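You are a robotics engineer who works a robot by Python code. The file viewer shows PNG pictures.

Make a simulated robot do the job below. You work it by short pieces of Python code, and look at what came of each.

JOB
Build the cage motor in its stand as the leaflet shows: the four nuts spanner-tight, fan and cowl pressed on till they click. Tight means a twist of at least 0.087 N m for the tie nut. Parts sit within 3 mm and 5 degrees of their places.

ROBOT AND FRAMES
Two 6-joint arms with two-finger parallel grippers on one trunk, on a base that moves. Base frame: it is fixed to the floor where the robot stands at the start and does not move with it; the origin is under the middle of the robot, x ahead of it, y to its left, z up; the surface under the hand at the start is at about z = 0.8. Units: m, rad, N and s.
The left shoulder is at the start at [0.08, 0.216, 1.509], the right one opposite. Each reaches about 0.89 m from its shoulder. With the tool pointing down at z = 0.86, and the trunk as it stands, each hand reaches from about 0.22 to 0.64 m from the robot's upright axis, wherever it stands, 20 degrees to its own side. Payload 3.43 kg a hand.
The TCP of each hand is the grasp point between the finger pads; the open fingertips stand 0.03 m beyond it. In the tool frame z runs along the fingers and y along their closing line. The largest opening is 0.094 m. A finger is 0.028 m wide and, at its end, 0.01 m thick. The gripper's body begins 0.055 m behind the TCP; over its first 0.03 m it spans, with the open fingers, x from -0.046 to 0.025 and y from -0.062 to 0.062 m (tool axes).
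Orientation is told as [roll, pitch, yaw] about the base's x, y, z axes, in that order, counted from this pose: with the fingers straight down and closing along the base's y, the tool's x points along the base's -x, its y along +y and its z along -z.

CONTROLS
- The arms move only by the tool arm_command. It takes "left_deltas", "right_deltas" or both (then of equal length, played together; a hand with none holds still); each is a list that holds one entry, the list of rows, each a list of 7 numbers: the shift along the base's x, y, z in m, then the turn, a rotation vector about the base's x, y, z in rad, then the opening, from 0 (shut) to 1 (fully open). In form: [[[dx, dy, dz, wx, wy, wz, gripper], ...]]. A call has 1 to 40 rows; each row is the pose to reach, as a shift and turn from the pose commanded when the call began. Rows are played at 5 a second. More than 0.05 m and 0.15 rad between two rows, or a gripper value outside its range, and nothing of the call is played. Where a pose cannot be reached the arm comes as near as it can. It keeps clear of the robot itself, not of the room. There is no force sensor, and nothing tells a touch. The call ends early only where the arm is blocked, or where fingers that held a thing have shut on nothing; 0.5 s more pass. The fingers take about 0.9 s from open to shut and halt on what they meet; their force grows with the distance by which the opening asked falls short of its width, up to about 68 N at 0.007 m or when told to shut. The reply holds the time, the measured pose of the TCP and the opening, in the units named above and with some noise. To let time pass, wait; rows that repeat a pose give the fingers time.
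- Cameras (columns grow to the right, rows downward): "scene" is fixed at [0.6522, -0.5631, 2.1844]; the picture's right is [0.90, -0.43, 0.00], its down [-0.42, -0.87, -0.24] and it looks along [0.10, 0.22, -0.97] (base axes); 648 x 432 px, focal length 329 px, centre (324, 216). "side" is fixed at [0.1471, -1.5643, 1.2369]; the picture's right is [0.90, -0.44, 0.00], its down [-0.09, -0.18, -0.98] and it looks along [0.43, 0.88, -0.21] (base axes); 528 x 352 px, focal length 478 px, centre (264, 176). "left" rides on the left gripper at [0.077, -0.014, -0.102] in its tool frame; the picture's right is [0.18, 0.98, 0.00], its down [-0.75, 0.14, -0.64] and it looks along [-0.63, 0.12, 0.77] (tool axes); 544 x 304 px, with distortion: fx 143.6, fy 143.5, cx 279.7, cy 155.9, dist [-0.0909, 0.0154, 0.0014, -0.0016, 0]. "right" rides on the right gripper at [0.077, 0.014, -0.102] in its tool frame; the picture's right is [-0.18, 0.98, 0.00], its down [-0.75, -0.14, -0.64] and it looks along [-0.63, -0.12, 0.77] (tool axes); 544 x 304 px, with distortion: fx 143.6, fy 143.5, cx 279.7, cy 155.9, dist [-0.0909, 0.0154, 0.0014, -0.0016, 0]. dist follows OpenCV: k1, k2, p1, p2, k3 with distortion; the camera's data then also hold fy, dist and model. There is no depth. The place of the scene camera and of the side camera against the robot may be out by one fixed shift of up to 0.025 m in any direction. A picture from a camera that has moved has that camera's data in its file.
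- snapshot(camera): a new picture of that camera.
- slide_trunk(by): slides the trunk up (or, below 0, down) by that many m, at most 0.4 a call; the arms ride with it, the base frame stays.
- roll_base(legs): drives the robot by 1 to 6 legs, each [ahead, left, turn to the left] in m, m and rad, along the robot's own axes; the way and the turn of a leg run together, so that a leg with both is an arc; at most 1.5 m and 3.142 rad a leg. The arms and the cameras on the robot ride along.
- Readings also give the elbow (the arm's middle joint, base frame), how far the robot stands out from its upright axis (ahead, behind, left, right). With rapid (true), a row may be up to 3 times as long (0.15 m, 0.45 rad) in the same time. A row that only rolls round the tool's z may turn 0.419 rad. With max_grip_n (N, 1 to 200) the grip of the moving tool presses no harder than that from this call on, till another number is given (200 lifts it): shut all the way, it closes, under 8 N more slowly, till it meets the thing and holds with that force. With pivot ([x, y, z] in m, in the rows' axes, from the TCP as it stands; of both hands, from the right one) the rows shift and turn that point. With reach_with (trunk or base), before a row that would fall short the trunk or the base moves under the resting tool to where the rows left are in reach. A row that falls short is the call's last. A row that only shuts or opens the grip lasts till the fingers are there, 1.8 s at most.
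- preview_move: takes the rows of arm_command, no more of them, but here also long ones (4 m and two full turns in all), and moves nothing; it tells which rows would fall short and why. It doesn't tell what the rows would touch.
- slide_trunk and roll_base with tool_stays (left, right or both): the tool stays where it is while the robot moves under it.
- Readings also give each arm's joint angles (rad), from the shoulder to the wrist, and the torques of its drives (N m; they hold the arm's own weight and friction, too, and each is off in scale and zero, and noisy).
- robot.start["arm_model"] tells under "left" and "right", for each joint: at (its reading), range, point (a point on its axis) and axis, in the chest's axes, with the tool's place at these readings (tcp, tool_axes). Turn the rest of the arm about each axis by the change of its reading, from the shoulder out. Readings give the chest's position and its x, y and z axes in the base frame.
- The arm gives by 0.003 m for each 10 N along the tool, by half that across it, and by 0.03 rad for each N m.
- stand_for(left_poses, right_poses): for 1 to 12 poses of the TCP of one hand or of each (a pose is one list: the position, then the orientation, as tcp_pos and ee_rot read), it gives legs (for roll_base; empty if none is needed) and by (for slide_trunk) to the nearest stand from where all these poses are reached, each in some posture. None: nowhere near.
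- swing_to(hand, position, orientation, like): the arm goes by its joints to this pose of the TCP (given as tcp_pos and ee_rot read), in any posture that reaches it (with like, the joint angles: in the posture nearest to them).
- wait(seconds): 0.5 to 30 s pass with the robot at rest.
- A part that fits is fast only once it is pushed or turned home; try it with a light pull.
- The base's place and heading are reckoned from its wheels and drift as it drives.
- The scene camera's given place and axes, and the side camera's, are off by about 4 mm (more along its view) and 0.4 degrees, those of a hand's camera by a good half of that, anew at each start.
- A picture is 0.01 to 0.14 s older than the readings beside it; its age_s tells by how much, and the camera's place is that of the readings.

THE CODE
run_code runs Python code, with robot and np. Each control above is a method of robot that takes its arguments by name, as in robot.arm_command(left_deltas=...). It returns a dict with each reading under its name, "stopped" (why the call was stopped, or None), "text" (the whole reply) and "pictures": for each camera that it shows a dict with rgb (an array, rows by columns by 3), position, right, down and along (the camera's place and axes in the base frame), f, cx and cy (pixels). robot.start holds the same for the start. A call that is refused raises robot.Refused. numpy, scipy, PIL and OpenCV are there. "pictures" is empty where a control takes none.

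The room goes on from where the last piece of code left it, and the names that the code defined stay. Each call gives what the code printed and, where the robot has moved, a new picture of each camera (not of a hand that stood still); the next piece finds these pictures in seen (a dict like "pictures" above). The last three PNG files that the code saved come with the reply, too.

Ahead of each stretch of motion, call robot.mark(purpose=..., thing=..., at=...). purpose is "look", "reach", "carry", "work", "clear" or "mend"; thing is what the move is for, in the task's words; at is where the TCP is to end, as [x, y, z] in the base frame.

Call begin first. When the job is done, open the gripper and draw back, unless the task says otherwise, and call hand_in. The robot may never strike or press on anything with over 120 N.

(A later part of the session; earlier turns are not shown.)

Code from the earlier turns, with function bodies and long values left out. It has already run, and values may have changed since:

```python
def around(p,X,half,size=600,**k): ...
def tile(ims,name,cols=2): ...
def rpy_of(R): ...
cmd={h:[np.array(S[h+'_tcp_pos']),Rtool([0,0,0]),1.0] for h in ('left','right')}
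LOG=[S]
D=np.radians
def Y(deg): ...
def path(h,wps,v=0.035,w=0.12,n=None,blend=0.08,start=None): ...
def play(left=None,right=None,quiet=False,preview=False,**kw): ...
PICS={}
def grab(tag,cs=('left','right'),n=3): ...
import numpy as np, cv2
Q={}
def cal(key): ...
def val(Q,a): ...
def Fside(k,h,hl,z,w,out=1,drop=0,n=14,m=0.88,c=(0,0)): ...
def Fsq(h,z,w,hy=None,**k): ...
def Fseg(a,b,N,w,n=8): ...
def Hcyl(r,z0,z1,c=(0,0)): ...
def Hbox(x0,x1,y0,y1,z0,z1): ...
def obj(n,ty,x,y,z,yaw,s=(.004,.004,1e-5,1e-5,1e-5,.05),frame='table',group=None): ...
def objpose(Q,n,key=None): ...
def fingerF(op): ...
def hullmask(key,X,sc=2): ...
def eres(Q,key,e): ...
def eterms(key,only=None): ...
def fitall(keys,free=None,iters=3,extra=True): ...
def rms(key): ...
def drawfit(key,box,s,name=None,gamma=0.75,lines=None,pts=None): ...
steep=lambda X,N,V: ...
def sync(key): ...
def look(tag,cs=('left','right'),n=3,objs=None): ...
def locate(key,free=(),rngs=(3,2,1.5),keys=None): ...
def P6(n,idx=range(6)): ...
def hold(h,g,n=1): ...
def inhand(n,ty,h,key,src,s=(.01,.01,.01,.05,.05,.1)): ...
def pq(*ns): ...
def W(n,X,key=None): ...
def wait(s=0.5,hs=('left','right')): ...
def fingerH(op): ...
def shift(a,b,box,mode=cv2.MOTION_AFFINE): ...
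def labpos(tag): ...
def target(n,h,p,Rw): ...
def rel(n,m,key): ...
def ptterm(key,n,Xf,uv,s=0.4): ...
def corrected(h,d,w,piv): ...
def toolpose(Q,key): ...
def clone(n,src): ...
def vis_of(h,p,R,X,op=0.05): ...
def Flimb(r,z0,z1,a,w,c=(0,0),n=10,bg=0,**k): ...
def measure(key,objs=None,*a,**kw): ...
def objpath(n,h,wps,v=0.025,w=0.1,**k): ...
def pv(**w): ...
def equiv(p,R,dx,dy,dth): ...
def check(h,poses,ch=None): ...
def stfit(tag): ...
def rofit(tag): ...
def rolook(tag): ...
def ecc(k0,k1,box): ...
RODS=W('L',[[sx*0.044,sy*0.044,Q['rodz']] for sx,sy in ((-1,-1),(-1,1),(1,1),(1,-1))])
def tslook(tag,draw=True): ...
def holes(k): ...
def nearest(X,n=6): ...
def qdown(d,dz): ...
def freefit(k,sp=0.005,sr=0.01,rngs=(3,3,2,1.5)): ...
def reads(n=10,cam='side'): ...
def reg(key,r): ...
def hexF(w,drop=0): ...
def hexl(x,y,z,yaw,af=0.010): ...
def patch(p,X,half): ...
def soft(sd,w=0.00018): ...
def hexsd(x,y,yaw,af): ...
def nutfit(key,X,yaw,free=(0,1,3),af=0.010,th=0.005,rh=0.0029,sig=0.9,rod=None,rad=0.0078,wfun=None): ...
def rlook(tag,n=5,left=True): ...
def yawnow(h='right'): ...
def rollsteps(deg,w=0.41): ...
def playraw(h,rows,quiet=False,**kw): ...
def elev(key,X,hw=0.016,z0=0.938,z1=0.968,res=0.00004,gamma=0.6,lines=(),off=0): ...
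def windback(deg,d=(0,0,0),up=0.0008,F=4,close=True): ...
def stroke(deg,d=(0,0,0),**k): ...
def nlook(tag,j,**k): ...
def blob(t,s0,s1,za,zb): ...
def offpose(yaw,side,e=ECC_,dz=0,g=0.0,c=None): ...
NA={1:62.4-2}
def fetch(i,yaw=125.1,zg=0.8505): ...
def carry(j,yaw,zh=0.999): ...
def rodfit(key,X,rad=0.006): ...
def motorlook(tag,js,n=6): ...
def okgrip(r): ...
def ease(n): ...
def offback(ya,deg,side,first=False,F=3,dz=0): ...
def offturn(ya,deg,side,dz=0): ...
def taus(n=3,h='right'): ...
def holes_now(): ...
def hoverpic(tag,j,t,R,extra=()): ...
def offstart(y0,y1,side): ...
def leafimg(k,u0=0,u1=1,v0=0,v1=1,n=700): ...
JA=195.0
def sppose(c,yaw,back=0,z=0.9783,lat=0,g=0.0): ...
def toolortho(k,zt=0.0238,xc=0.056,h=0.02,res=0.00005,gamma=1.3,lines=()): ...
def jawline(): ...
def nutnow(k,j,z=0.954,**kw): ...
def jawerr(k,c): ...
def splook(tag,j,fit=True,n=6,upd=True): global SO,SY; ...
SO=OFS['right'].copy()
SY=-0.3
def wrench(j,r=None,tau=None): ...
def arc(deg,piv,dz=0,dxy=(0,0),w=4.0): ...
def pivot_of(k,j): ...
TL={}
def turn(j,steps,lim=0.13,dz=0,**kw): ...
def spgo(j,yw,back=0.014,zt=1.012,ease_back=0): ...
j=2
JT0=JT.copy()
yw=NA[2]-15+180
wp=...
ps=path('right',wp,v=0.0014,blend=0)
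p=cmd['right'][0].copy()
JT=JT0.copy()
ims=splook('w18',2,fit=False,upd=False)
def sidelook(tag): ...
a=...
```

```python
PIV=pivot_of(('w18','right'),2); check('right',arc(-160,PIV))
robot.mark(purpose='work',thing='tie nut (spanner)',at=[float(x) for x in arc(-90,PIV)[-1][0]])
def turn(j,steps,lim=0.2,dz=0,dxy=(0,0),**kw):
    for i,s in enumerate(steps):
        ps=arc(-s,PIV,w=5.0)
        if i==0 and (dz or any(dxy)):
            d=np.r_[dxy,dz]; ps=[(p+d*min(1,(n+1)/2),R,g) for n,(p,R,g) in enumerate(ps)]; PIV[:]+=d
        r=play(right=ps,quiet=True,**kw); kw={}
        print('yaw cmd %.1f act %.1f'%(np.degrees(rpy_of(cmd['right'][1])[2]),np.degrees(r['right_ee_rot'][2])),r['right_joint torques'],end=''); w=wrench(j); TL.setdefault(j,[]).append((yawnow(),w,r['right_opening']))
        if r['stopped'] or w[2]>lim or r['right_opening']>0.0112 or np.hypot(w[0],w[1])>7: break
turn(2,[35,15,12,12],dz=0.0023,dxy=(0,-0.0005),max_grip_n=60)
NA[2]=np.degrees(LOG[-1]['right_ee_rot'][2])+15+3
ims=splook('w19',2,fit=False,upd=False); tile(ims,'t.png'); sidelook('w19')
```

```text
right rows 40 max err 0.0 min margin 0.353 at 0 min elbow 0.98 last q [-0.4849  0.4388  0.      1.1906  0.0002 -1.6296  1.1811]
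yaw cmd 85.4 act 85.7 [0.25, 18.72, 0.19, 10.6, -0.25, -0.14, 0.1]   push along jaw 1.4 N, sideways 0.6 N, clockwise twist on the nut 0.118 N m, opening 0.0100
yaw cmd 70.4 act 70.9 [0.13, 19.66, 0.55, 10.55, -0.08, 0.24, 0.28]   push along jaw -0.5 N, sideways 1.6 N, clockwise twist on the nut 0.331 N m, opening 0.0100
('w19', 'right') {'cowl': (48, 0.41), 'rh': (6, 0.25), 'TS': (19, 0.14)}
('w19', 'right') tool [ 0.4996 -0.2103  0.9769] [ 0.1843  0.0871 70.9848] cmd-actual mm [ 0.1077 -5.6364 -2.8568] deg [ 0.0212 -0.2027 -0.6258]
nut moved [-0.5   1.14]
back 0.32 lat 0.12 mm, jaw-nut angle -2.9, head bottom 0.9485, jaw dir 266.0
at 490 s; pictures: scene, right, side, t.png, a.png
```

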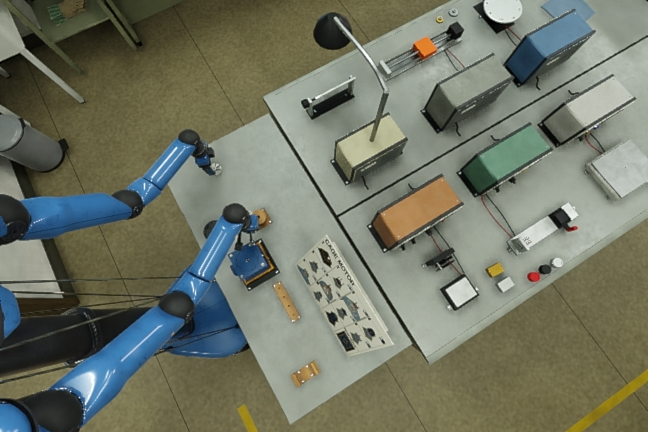

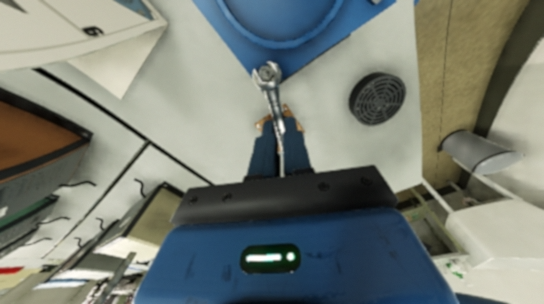

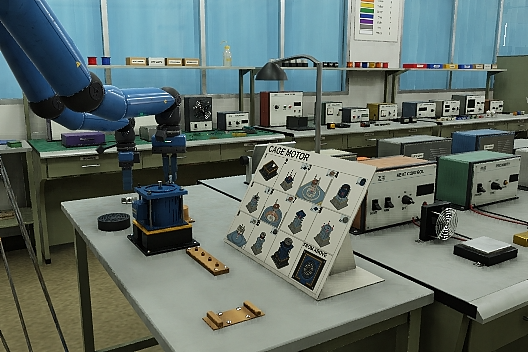

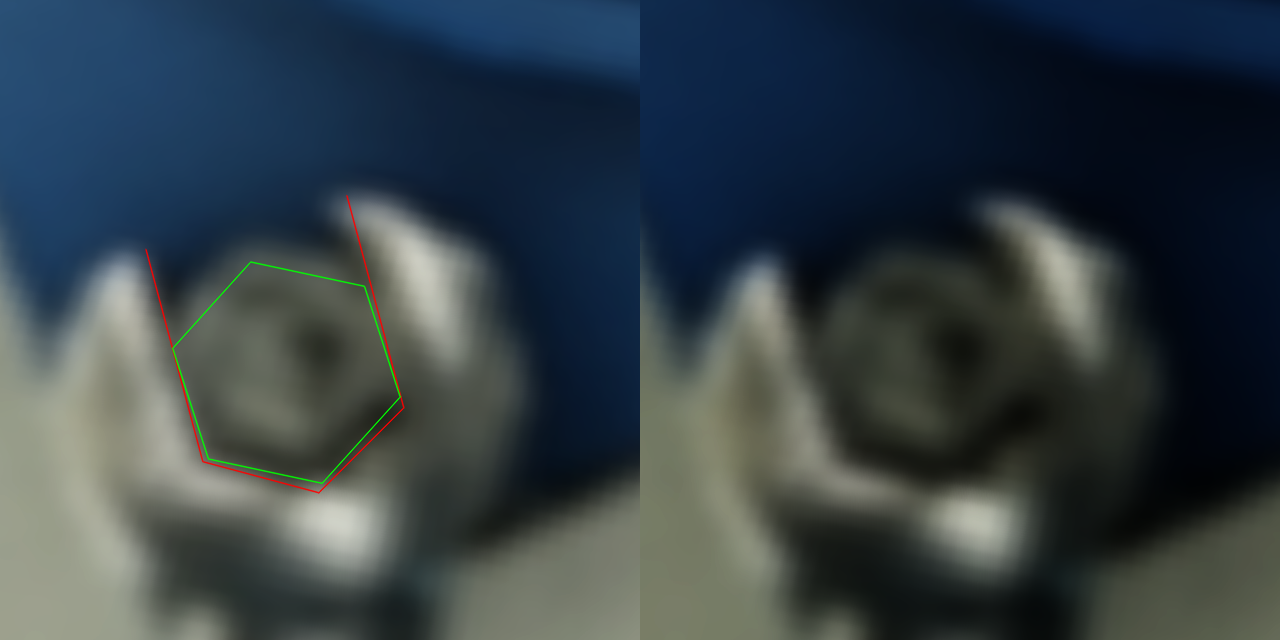

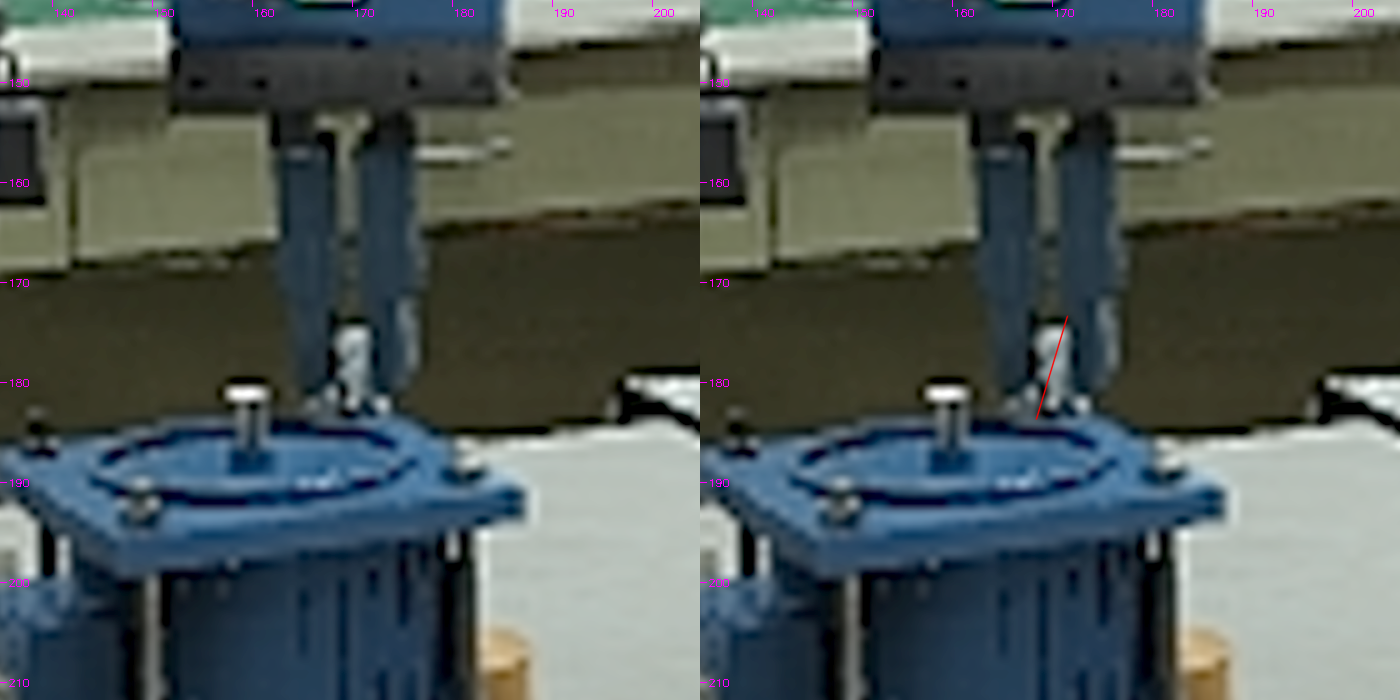

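```python
n0=len(LOG); tm=taus(3)
for r in LOG[n0-1:]: print(r['t'],end=''); wrench(2,r)
```

```text
[[ 0.31  19.52   0.53  10.97   0.18   0.04   0.05   0.01  -0.564]
 [-0.61  20.45   0.58  10.61   0.19  -0.05   0.1    0.01  -0.562]
 [-0.72  20.07   0.65  10.75   0.07   0.04   0.11   0.01  -0.562]]
489.7   push along jaw -0.5 N, sideways 1.6 N, clockwise twist on the nut 0.331 N m, opening 0.0100
490.2   push along jaw -0.5 N, sideways 0.4 N, clockwise twist on the nut 0.037 N m, opening 0.0100
490.8   push along jaw -0.5 N, sideways -0.1 N, clockwise twist on the nut 0.059 N m, opening 0.0100
491.4   push along jaw -0.4 N, sideways 0.5 N, clockwise twist on the nut 0.100 N m, opening 0.0100
at 491 s; pictures: scene, side
```

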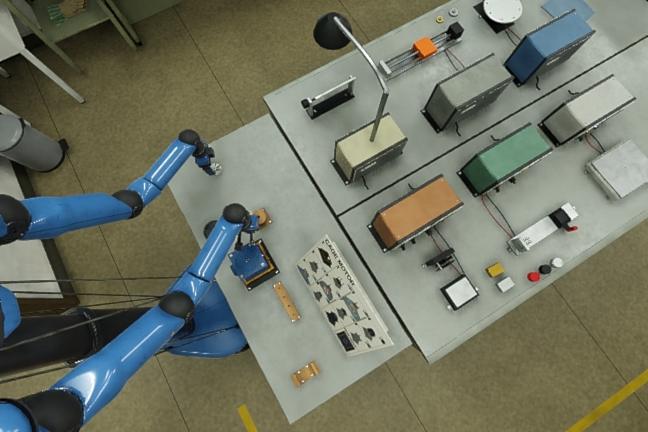

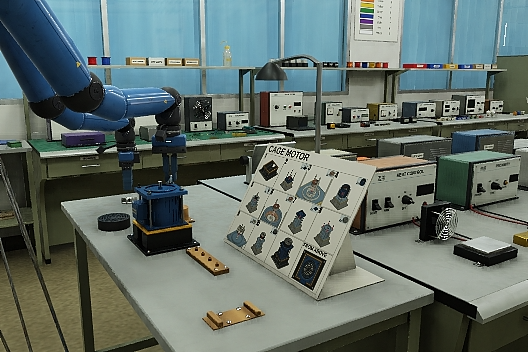

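```python
def slow(j,deg,w=0.8,nr=4,dz=0):
    ps=arc(-deg,PIV,dz=dz,w=w); PIV[2]+=dz; n0=len(LOG); r=play(right=ps,quiet=True); o=[]
    for i in range(nr):
        r=robot.wait(seconds=0.5); r['cmd']=LOG[-1]['cmd']; LOG.append(r)
    for r in LOG[n0:]: print(r['t'],'%.2f'%np.degrees(r['right_ee_rot'][2]),r['right_joint torques'][4:],end=''); o.append(wrench(j,r)[2])
    print('cmd yaw %.1f first %.3f lasting %.3f'%(yawnow(),o[0],np.mean(o[2:]) if nr>1 else 0)); return o
o=slow(2,12,dz=0.0007)
NA[2]=np.degrees(LOG[-1]['right_ee_rot'][2])+15+3
ims=splook('w20',2,fit=False,upd=False); tile(ims+[toolortho(('w20','right'),xc=0.058,h=0.016,gamma=0.6)],'t.png',3)
```

```text
494.7 59.30 [-0.12, -0.12, 0.28]   push along jaw 0.7 N, sideways 0.8 N, clockwise twist on the nut 0.303 N m, opening 0.0100
495.4 58.90 [-0.1, 0.09, 0.2]   push along jaw -0.3 N, sideways 1.1 N, clockwise twist on the nut 0.223 N m, opening 0.0100
495.9 58.90 [0.06, 0.03, 0.15]   push along jaw -0.4 N, sideways 0.5 N, clockwise twist on the nut 0.138 N m, opening 0.0100
496.4 58.79 [0.2, -0.12, 0.12]   push along jaw -0.2 N, sideways -0.3 N, clockwise twist on the nut 0.071 N m, opening 0.0100
496.9 58.79 [0.23, -0.17, 0.09]   push along jaw -0.1 N, sideways -0.6 N, clockwise twist on the nut 0.028 N m, opening 0.0100
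cmd yaw 58.4 first 0.303 lasting 0.079
('w20', 'right') {'standb': (14, 0.31), 'cowl': (48, 0.24), 'rh': (12, 0.12), 'TS': (19, 0.1)}
('w20', 'right') tool [ 0.5107 -0.2153  0.9775] [ 0.2483 -0.1467 58.7624] cmd-actual mm [-0.1767 -5.2317 -2.7809] deg [-0.2547 -0.1353 -0.4038]
nut moved [ 0.39 -1.36]
back 1.46 lat -0.33 mm, jaw-nut angle -3.0, head bottom 0.9489, jaw dir 253.8
Traceback (most recent call last):
  File "code174", line 9, in <module>
    ims=splook('w20',2,fit=False,upd=False); tile(ims+[toolortho(('w20','right'),xc=0.058,h=0.016,gamma=0.6)],'t.png',3)
                                                  ~~~^~~~~~~~~~~~~~~~~~~~~~~~~~~~~~~~~~~~~~~~~~~~~~~~~~~~~~~~
TypeError: can only concatenate tuple (not "list") to tuple
at 497 s; pictures: scene, right, side
```

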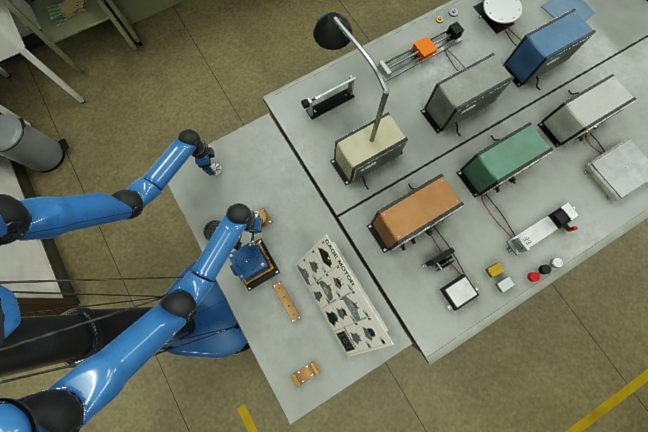

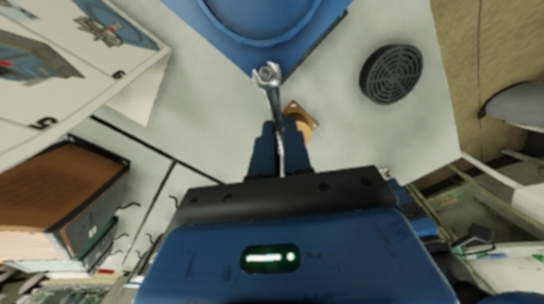

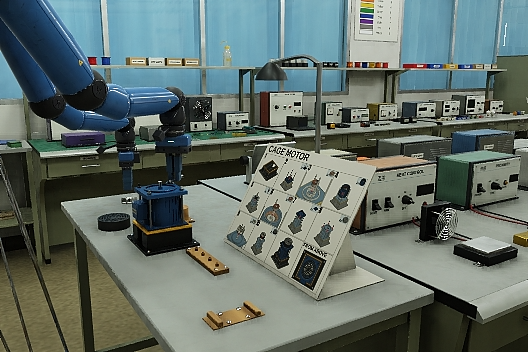

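```python
def bright(k,xc=0.058,h=0.016):
    im=toolortho(k,xc=xc,h=h,gamma=1.0).astype(float); lo,hi=np.percentile(im[200:480,150:420],[1,92]); return np.clip((im-lo)/(hi-lo)*230,0,255).astype(np.uint8)
tile([bright((tg,'right')) for tg in ('w18','w19','w20')],'t.png',3); pq('TS')
for r in LOG[-14:]: print(r['t'],np.degrees(r['right_ee_rot'][2]).round(2),np.degrees(rpy_of(r['cmd']['right'][1])[2]).round(2),r['right_joint torques'])
```

```text
TS [ 0.4432 -0.3111  0.1309 -0.0012  0.0033  0.0921] yaw 5.28 +- [0.0003 0.0002 0.0003 0.004  0.0044 0.0036] 
482.0 119.92 119.48 [0.66, 15.05, 0.51, 9.26, 0.19, 0.11, -0.03]
483.5 120.72 120.32 [0.0, 17.16, 0.79, 10.23, -0.01, 0.24, -0.07]
485.1 120.72 120.36 [0.32, 15.28, 0.43, 8.94, 0.21, 0.16, 0.0]
486.8 120.84 120.36 [-0.54, 13.66, 0.6, 8.19, 0.15, -0.26, 0.05]
488.7 85.66 85.36 [0.25, 18.72, 0.19, 10.6, -0.25, -0.14, 0.1]
489.7 70.87 70.36 [0.13, 19.66, 0.55, 10.55, -0.08, 0.24, 0.28]
490.2 70.7 70.36 [0.31, 19.52, 0.53, 10.97, 0.18, 0.04, 0.05]
490.8 70.53 70.36 [-0.61, 20.45, 0.58, 10.61, 0.19, -0.05, 0.1]
491.4 70.53 70.36 [-0.72, 20.07, 0.65, 10.75, 0.07, 0.04, 0.11]
494.7 59.3 58.36 [0.68, 21.31, 0.62, 10.6, -0.12, -0.12, 0.28]
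495.4 58.9 58.36 [-0.45, 20.16, 0.33, 11.31, -0.1, 0.09, 0.2]
495.9 58.9 58.36 [-0.47, 19.98, 0.51, 11.06, 0.06, 0.03, 0.15]
496.4 58.79 58.36 [-0.33, 20.32, 0.2, 9.85, 0.2, -0.12, 0.12]
496.9 58.79 58.36 [-0.51, 20.09, 0.68, 9.88, 0.23, -0.17, 0.09]
at 497 s; pictures: t.png
```

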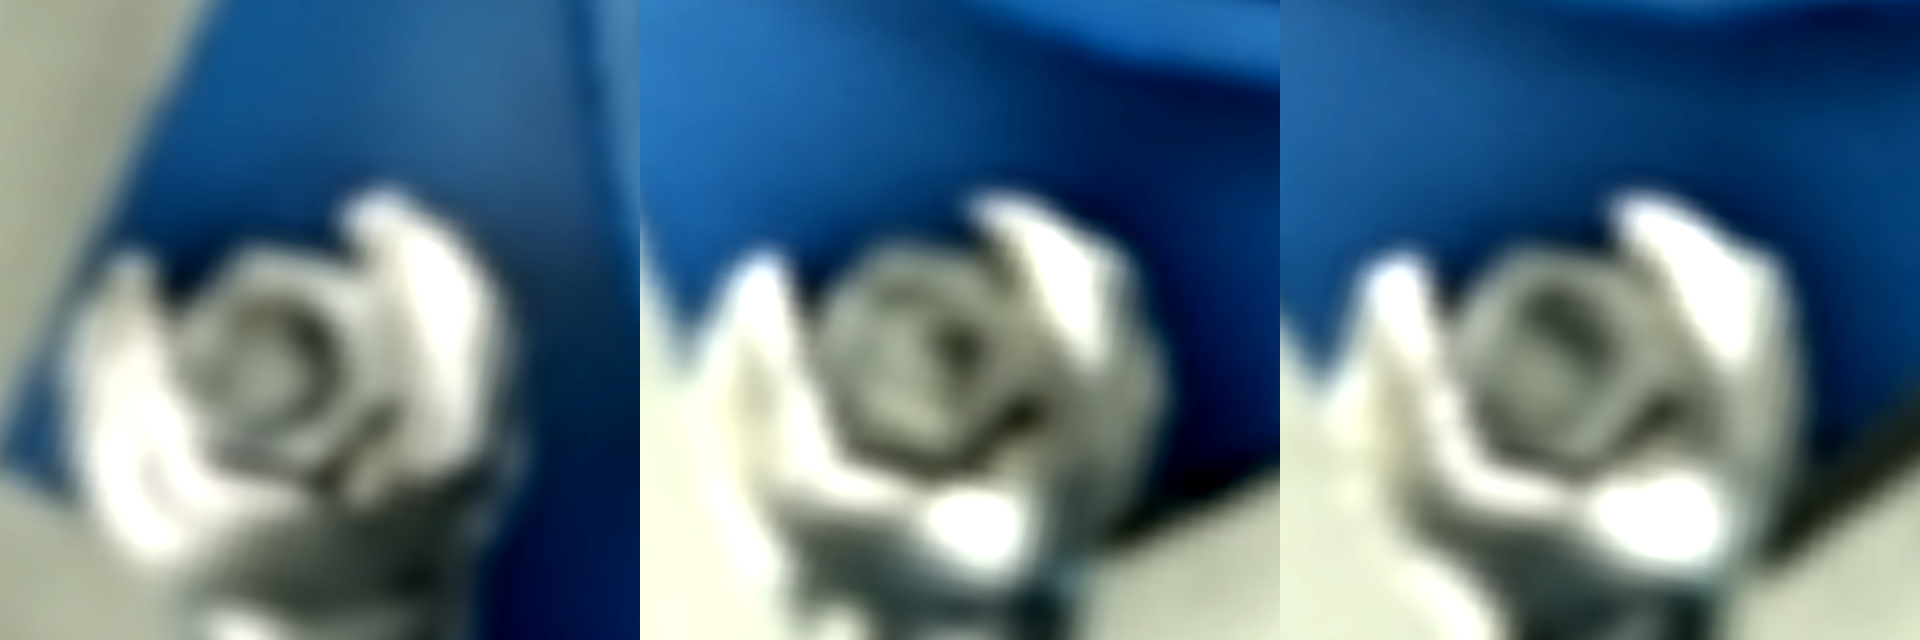

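```python
turn(2,[10,10],lim=0.46)
n0=len(LOG); tm=taus(3)
for r in LOG[n0:]: print(r['t'],end=''); wrench(2,r)
NA[2]=np.degrees(LOG[-1]['right_ee_rot'][2])+15+3
ims=splook('w21',2,fit=False,upd=False); tile(list(ims[:1])+[bright(('w21','right'))],'t.png',2); pq('TS')
```

```text
yaw cmd 48.4 act 49.4 [1.05, 20.67, 0.32, 10.08, -0.3, -0.35, 0.33]   push along jaw 1.8 N, sideways 1.1 N, clockwise twist on the nut 0.383 N m, opening 0.0100
yaw cmd 38.4 act 39.6 [1.48, 21.28, 0.32, 10.86, -0.06, 0.16, 0.45]   push along jaw -0.8 N, sideways 1.3 N, clockwise twist on the nut 0.485 N m, opening 0.0100
[[ 0.42  21.08   0.79  11.11   0.03   0.18   0.33   0.01  -0.072]
 [-0.39  21.06   0.59  10.36   0.11  -0.01   0.27   0.01  -0.068]
 [-0.33  21.22   0.54  10.24   0.32   0.03   0.23   0.01  -0.068]]
498.9   push along jaw -1.0 N, sideways 0.8 N, clockwise twist on the nut 0.331 N m, opening 0.0100
499.4   push along jaw -0.4 N, sideways 0.1 N, clockwise twist on the nut 0.238 N m, opening 0.0100
499.9   push along jaw -0.8 N, sideways -0.6 N, clockwise twist on the nut 0.158 N m, opening 0.0100
('w21', 'right') {'standb': (13, 0.38), 'cowl': (32, 0.22), 'rh': (14, 0.19), 'TS': (20, 0.15)}
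('w21', 'right') tool [ 0.526  -0.227   0.9776] [ 0.3732  0.0568 39.246 ] cmd-actual mm [-0.2545 -5.6955 -2.8517] deg [-0.2553 -0.2781 -0.8869]
nut moved [ 0.25 -0.01]
back 1.62 lat -0.49 mm, jaw-nut angle -3.0, head bottom 0.9492, jaw dir 234.2

 TS [ 0.4436 -0.3109  0.1309 -0.0012  0.0033  0.091 ] yaw 5.22 +- [0.0002 0.0002 0.0003 0.004  0.0044 0.0034]
at 500 s; pictures: scene, right, side, t.png
```

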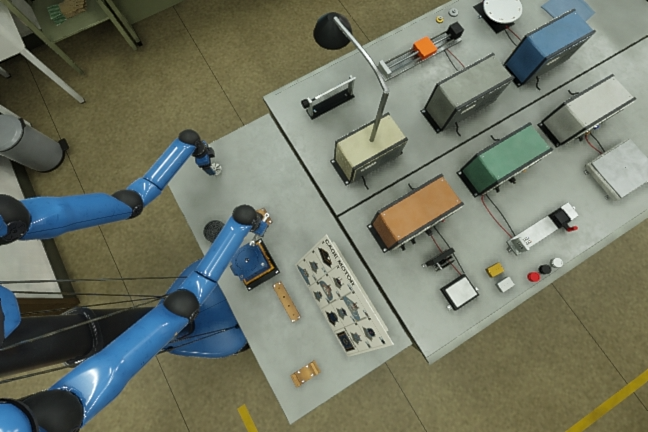

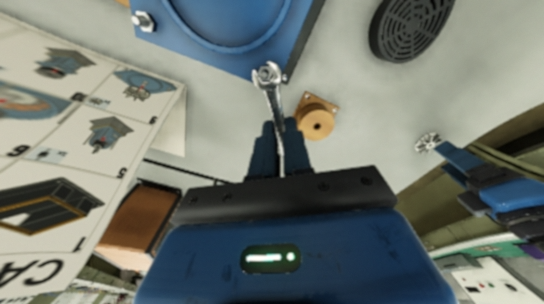

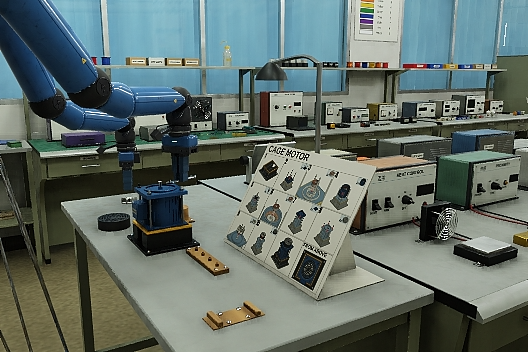

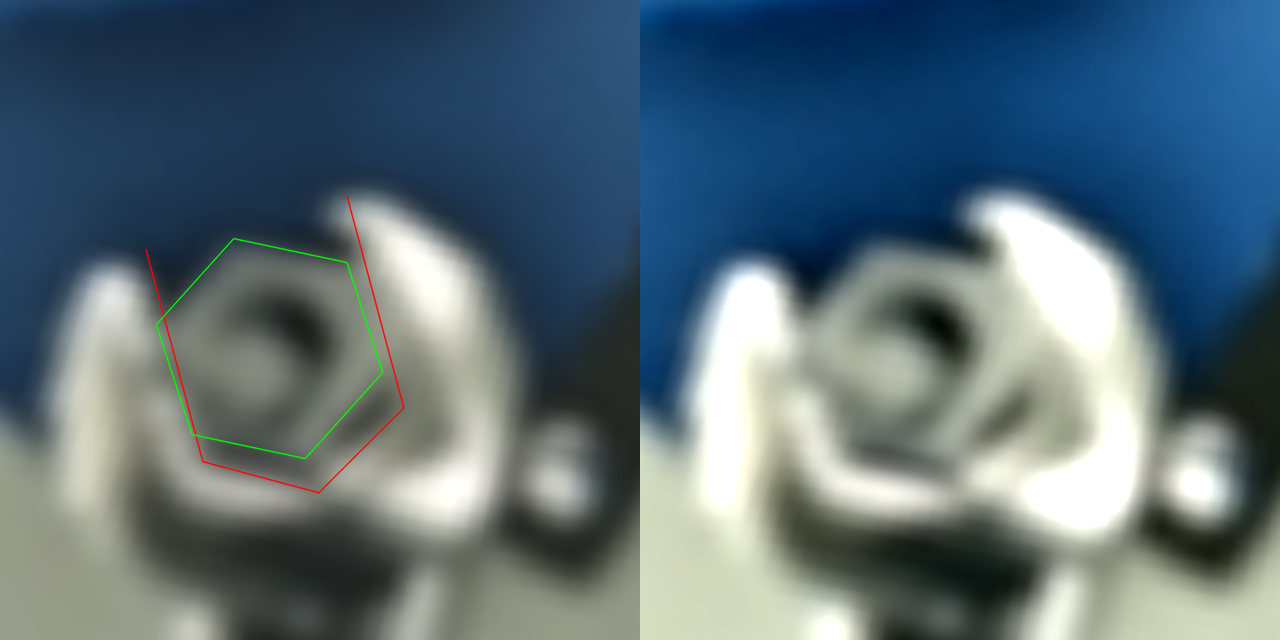

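```python
def spoff(eb=2.8):
    a=arc(eb,PIV)[-1]; ang=D(yawnow()+eb+JA); d=np.array([np.cos(ang),np.sin(ang),0])
    return [a,(a[0]-0.003*d+[0,0,0.0005],a[1],a[2]),(a[0]-0.009*d+[0,0,0.0015],a[1],a[2]),(a[0]-0.014*d+[0,0,0.007],a[1],a[2]),(a[0]-0.016*d+[0,0,0.017],a[1],a[2])],yawnow()+eb
def spgo(j,yw,back=0.014,zt=1.010):
    A,y0=spoff(); p0,_,g=A[-1]; P=sppose(RODS[j],yw,back=back,z=0.984); y1=yw+SY; wp=[]
    for u,z in ((0.14,zt),(0.5,zt+0.003),(0.86,zt)):
        p=p0+(P[0]-p0)*(u if u==0.5 else 0.1 if u<0.5 else 0.9); wp.append((np.r_[p[:2],z+SO[2]],Y(y0+(y1-y0)*u),g))
    wp.append((P[0]+[0,0,0.012],P[1],g)); wp.append(P)
    return A+path('right',wp,v=0.016,w=0.145,start=A[-1],blend=0.03)
HO=holes_now() if False else W('TS',[[sx*0.044,sy*0.044,0.0185] for sx,sy in ((-1,-1),(-1,1),(1,1),(1,-1))]); RODS[1,:2]=HO[1,:2]
SO=np.array([0.0005,-0.006,-0.004]); SY=-0.4
ps=spgo(1,168.2); print(len(ps))
if check('right',ps):
    robot.mark(purpose='reach',thing='tie nut (spanner)',at=[float(x) for x in ps[-1][0]])
    r=play(right=ps); j=1; ims=splook('w22',1); tile(ims,'t.png'); sidelook('w22')
```

```text
23
right rows 23 max err 0.0 min margin 0.129 at 18 min elbow 0.94 last q [-0.8309  0.0373  0.      1.7712  0.0003 -1.8087 -2.0934]
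right t=504.8 pos [0.3289, -0.2597, 0.9829] cmd [ 0.328  -0.2682  0.98  ] rot [-0.001, -0.001, 2.935] open 0.01 
   q [-0.843, 0.058, 0.0, 1.754, 0.002, -1.812, -2.087] tau [0.15, 10.2, 0.72, 10.16, 0.15, -0.09, 0.01]
chest [-0.0, -0.3253, 1.5067] [-0.839, 0.001]
('w22', 'right') {'standb': (4, 0.62), 'cowl': (48, 0.37), 'rh': (11, 0.41), 'TS': (21, 0.2)}
('w22', 'right') tool [ 0.3286 -0.2624  0.983 ] [ -0.093   -0.0755 168.2288] cmd-actual mm [-0.6168 -5.7461 -3.0245] deg [-0.1067 -0.0545 -0.4288]
('w22', 'right') nut 1 [-0.12 -0.64] angle 64.3 was 63.2 0.18
back 12.76 lat 0.39 mm, jaw-nut angle -1.0, head bottom 0.9546, jaw dir 363.2
at 505 s; pictures: scene, right, side, t.png, a.png
```

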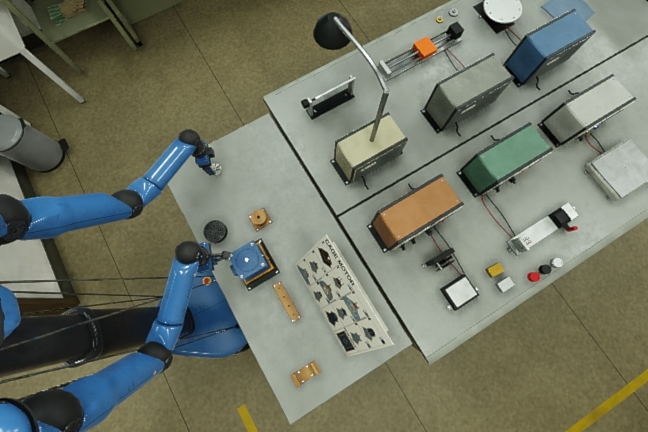

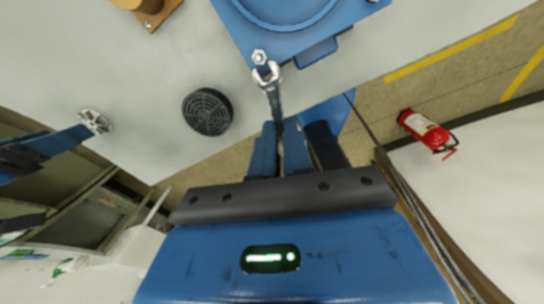

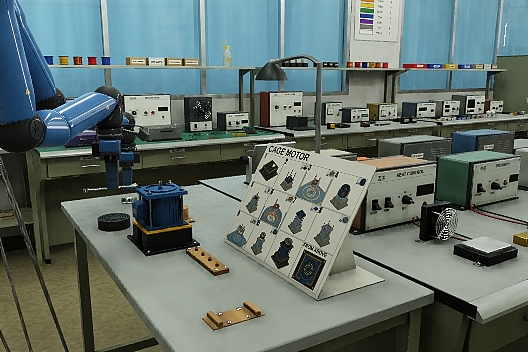

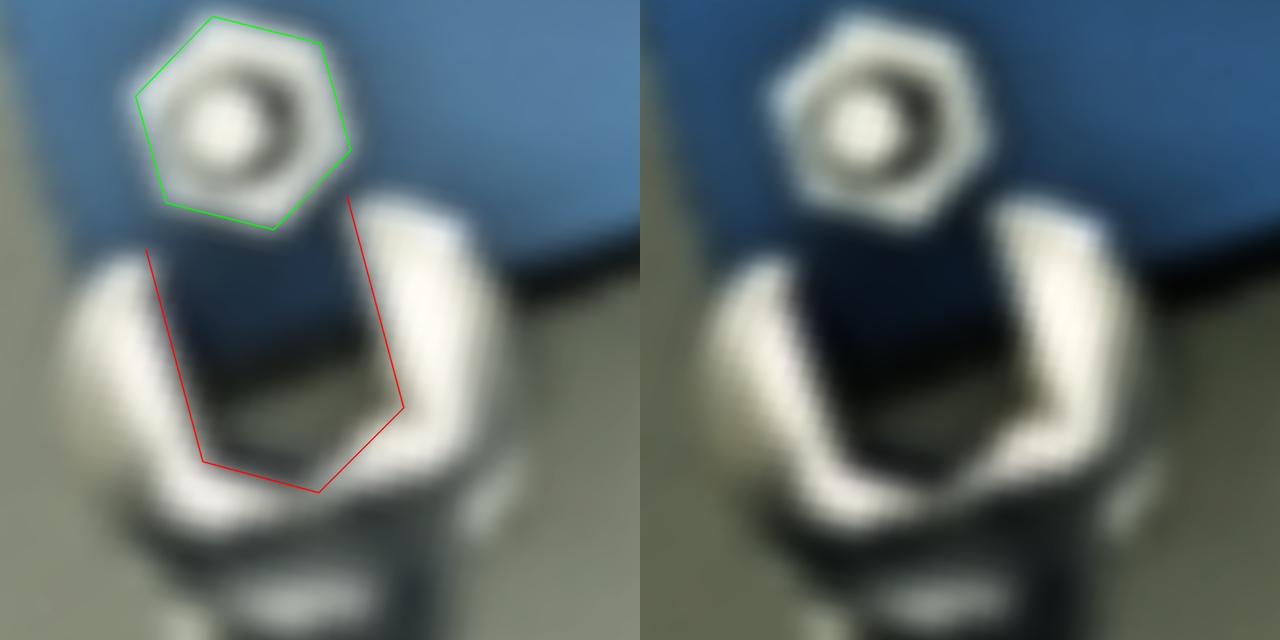

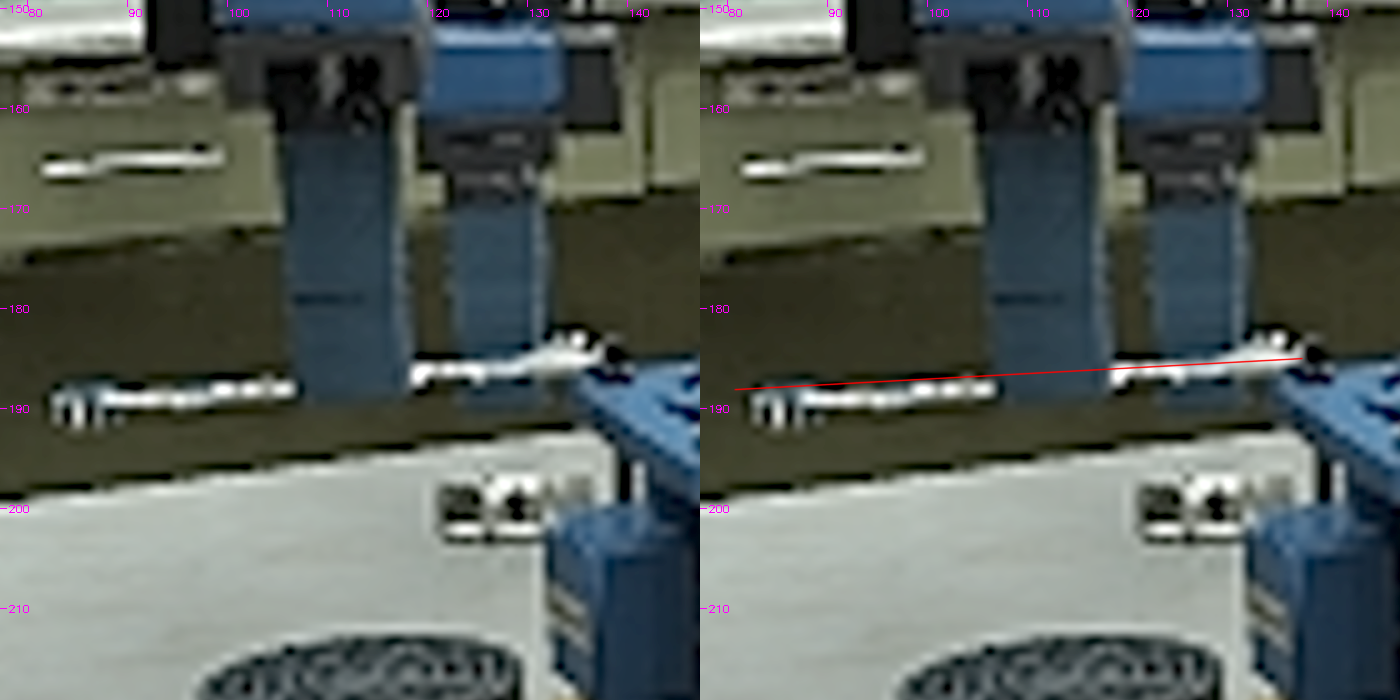

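```python
def nearyaw(j): return yawnow()+(NA[j]-15-yawnow()+30)%60-30
def over(j,tag):
    yw=nearyaw(j); P=sppose(RODS[j],yw,back=0.0008,z=0.9836)
    robot.mark(purpose='work',thing='tie nut (spanner)',at=[float(x) for x in P[0]])
    r=play(right=path('right',[P],v=0.005)); wrench(j)
    return splook(tag,j,fit=False)
ims=over(1,'w23'); tile(ims,'t.png')
```

```text
right t=506.1 pos [0.34, -0.2594, 0.9834] cmd [ 0.3398 -0.2689  0.9806] rot [0.0, -0.003, 2.952] open 0.01 
   q [-0.819, 0.079, 0.0, 1.731, 0.003, -1.812, -2.129] tau [0.11, 10.92, 0.51, 10.03, 0.04, -0.24, -0.03]
chest [-0.0, -0.3254, 1.5067] [-0.839, 0.001]
   push along jaw -0.1 N, sideways -0.7 N, clockwise twist on the nut -0.099 N m, opening 0.0100
('w23', 'right') {'cowl': (48, 0.28), 'rh': (10, 0.12), 'TS': (19, 0.13)}
('w23', 'right') tool [ 0.3402 -0.2633  0.9842] [ -0.0225  -0.2189 169.1602] cmd-actual mm [-0.4288 -5.5308 -3.6446] deg [-0.0639 -0.2106 -0.3324]
nut moved [ 0.   -0.09]
back 1.10 lat -0.17 mm, jaw-nut angle -0.1, head bottom 0.9556, jaw dir 364.2
at 506 s; pictures: scene, right, side, t.png
```

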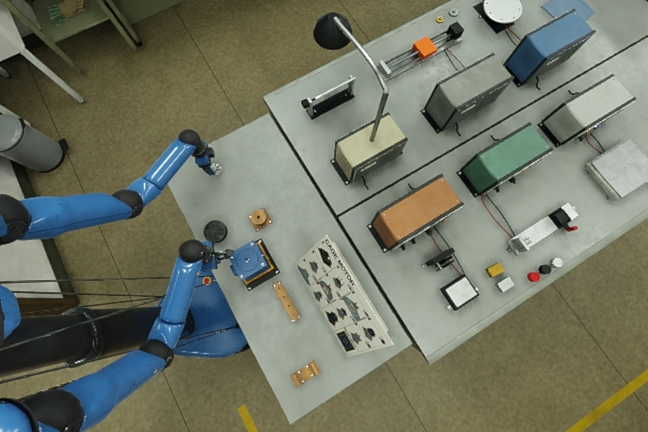

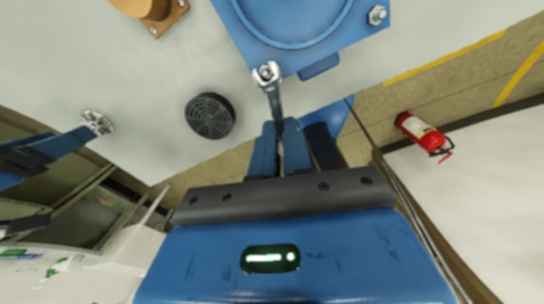

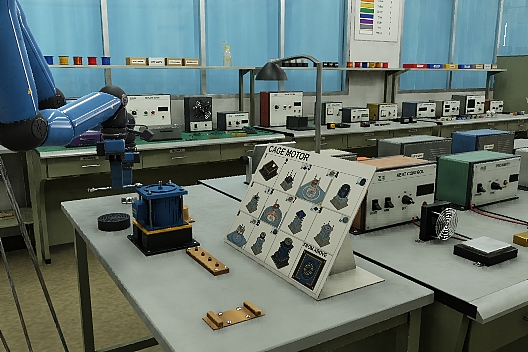

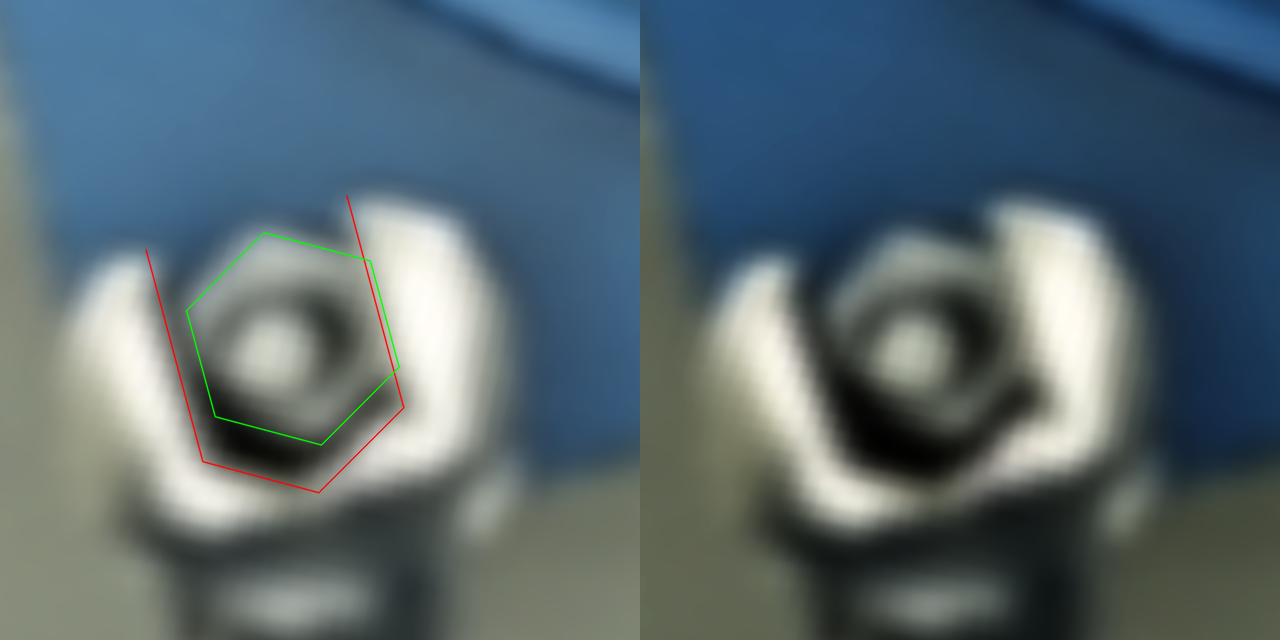

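```python
def onto(j,tag,l0=-0.0002,s=1):
    yw=nearyaw(j)
    wp=[sppose(RODS[j],yw,back=0.0009,z=0.9810,lat=l0-s*0.0003),sppose(RODS[j],yw,back=0.0009,z=0.9802,lat=l0+s*0.0005),sppose(RODS[j],yw,back=0.0009,z=0.9778,lat=l0)]
    r=play(right=path('right',wp,v=0.0014,blend=0)); wrench(j)
    return splook(tag,j,fit=False,upd=False)
ims=onto(1,'w24',s=-1); tile(ims,'t.png')
```

```text
right t=507.7 pos [0.3399, -0.26, 0.9791] cmd [ 0.3399 -0.2689  0.9742] rot [-0.001, 0.009, 2.953] open 0.01 
   q [-0.822, 0.077, 0.0, 1.723, -0.009, -1.792, -2.128] tau [-0.84, 9.4, 0.2, 7.35, 0.26, -0.12, 0.03]
chest [-0.0017, -0.3255, 1.5079] [-0.839, 0.001]
   push along jaw -0.5 N, sideways 0.5 N, clockwise twist on the nut 0.020 N m, opening 0.0100
('w24', 'right') {'cowl': (48, 0.38), 'rh': (10, 0.15), 'TS': (20, 0.18)}
('w24', 'right') tool [ 0.3403 -0.2631  0.9801] [  0.0114   0.5901 169.2173] cmd-actual mm [-0.4039 -5.8514 -5.9244] deg [ 0.123   0.5772 -0.2932]
nut moved [0.1  0.46]
back 0.81 lat -0.44 mm, jaw-nut angle -0.0, head bottom 0.9522, jaw dir 364.2
at 508 s; pictures: scene, right, side, t.png
```

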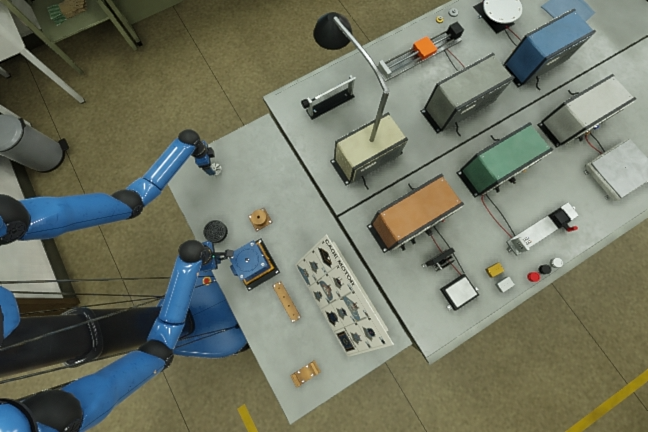

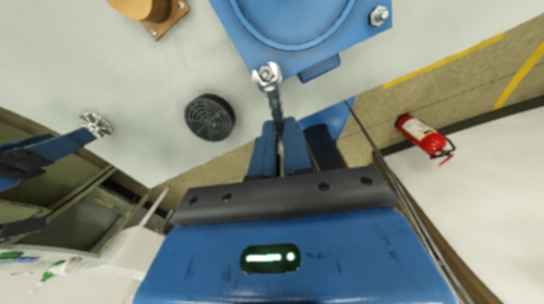

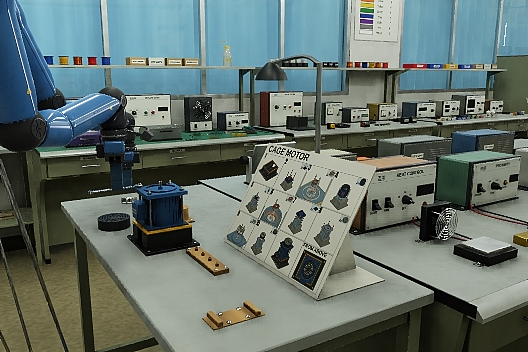

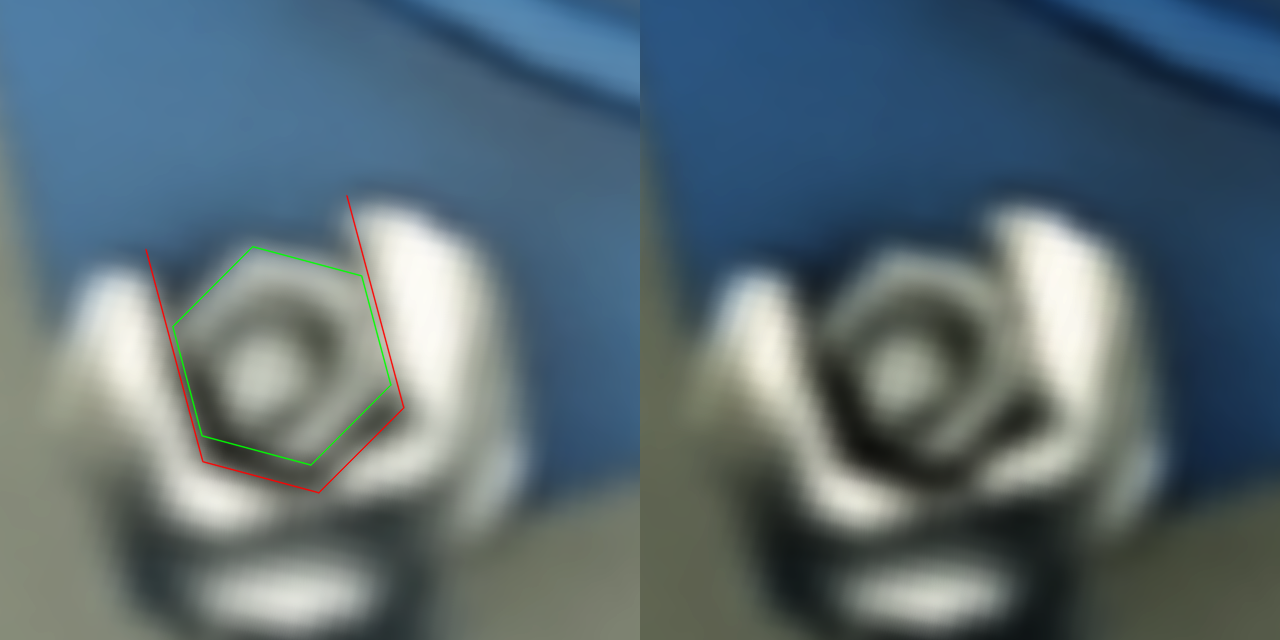

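```python
sidelook('w24'); tile([bright((tg,'right')) for tg in ('w22','w23','w24')],'t.png',3)
t,R=toolpose(Q,('w24','right')); tile([around(cal((tg,'side')),toolpose(Q,(tg,'right'))[0]+R@JT,12,700,gamma=0.9) for tg in ('w22','w24')],'b.png')
```

```text
at 508 s; pictures: a.png, t.png, b.png
```

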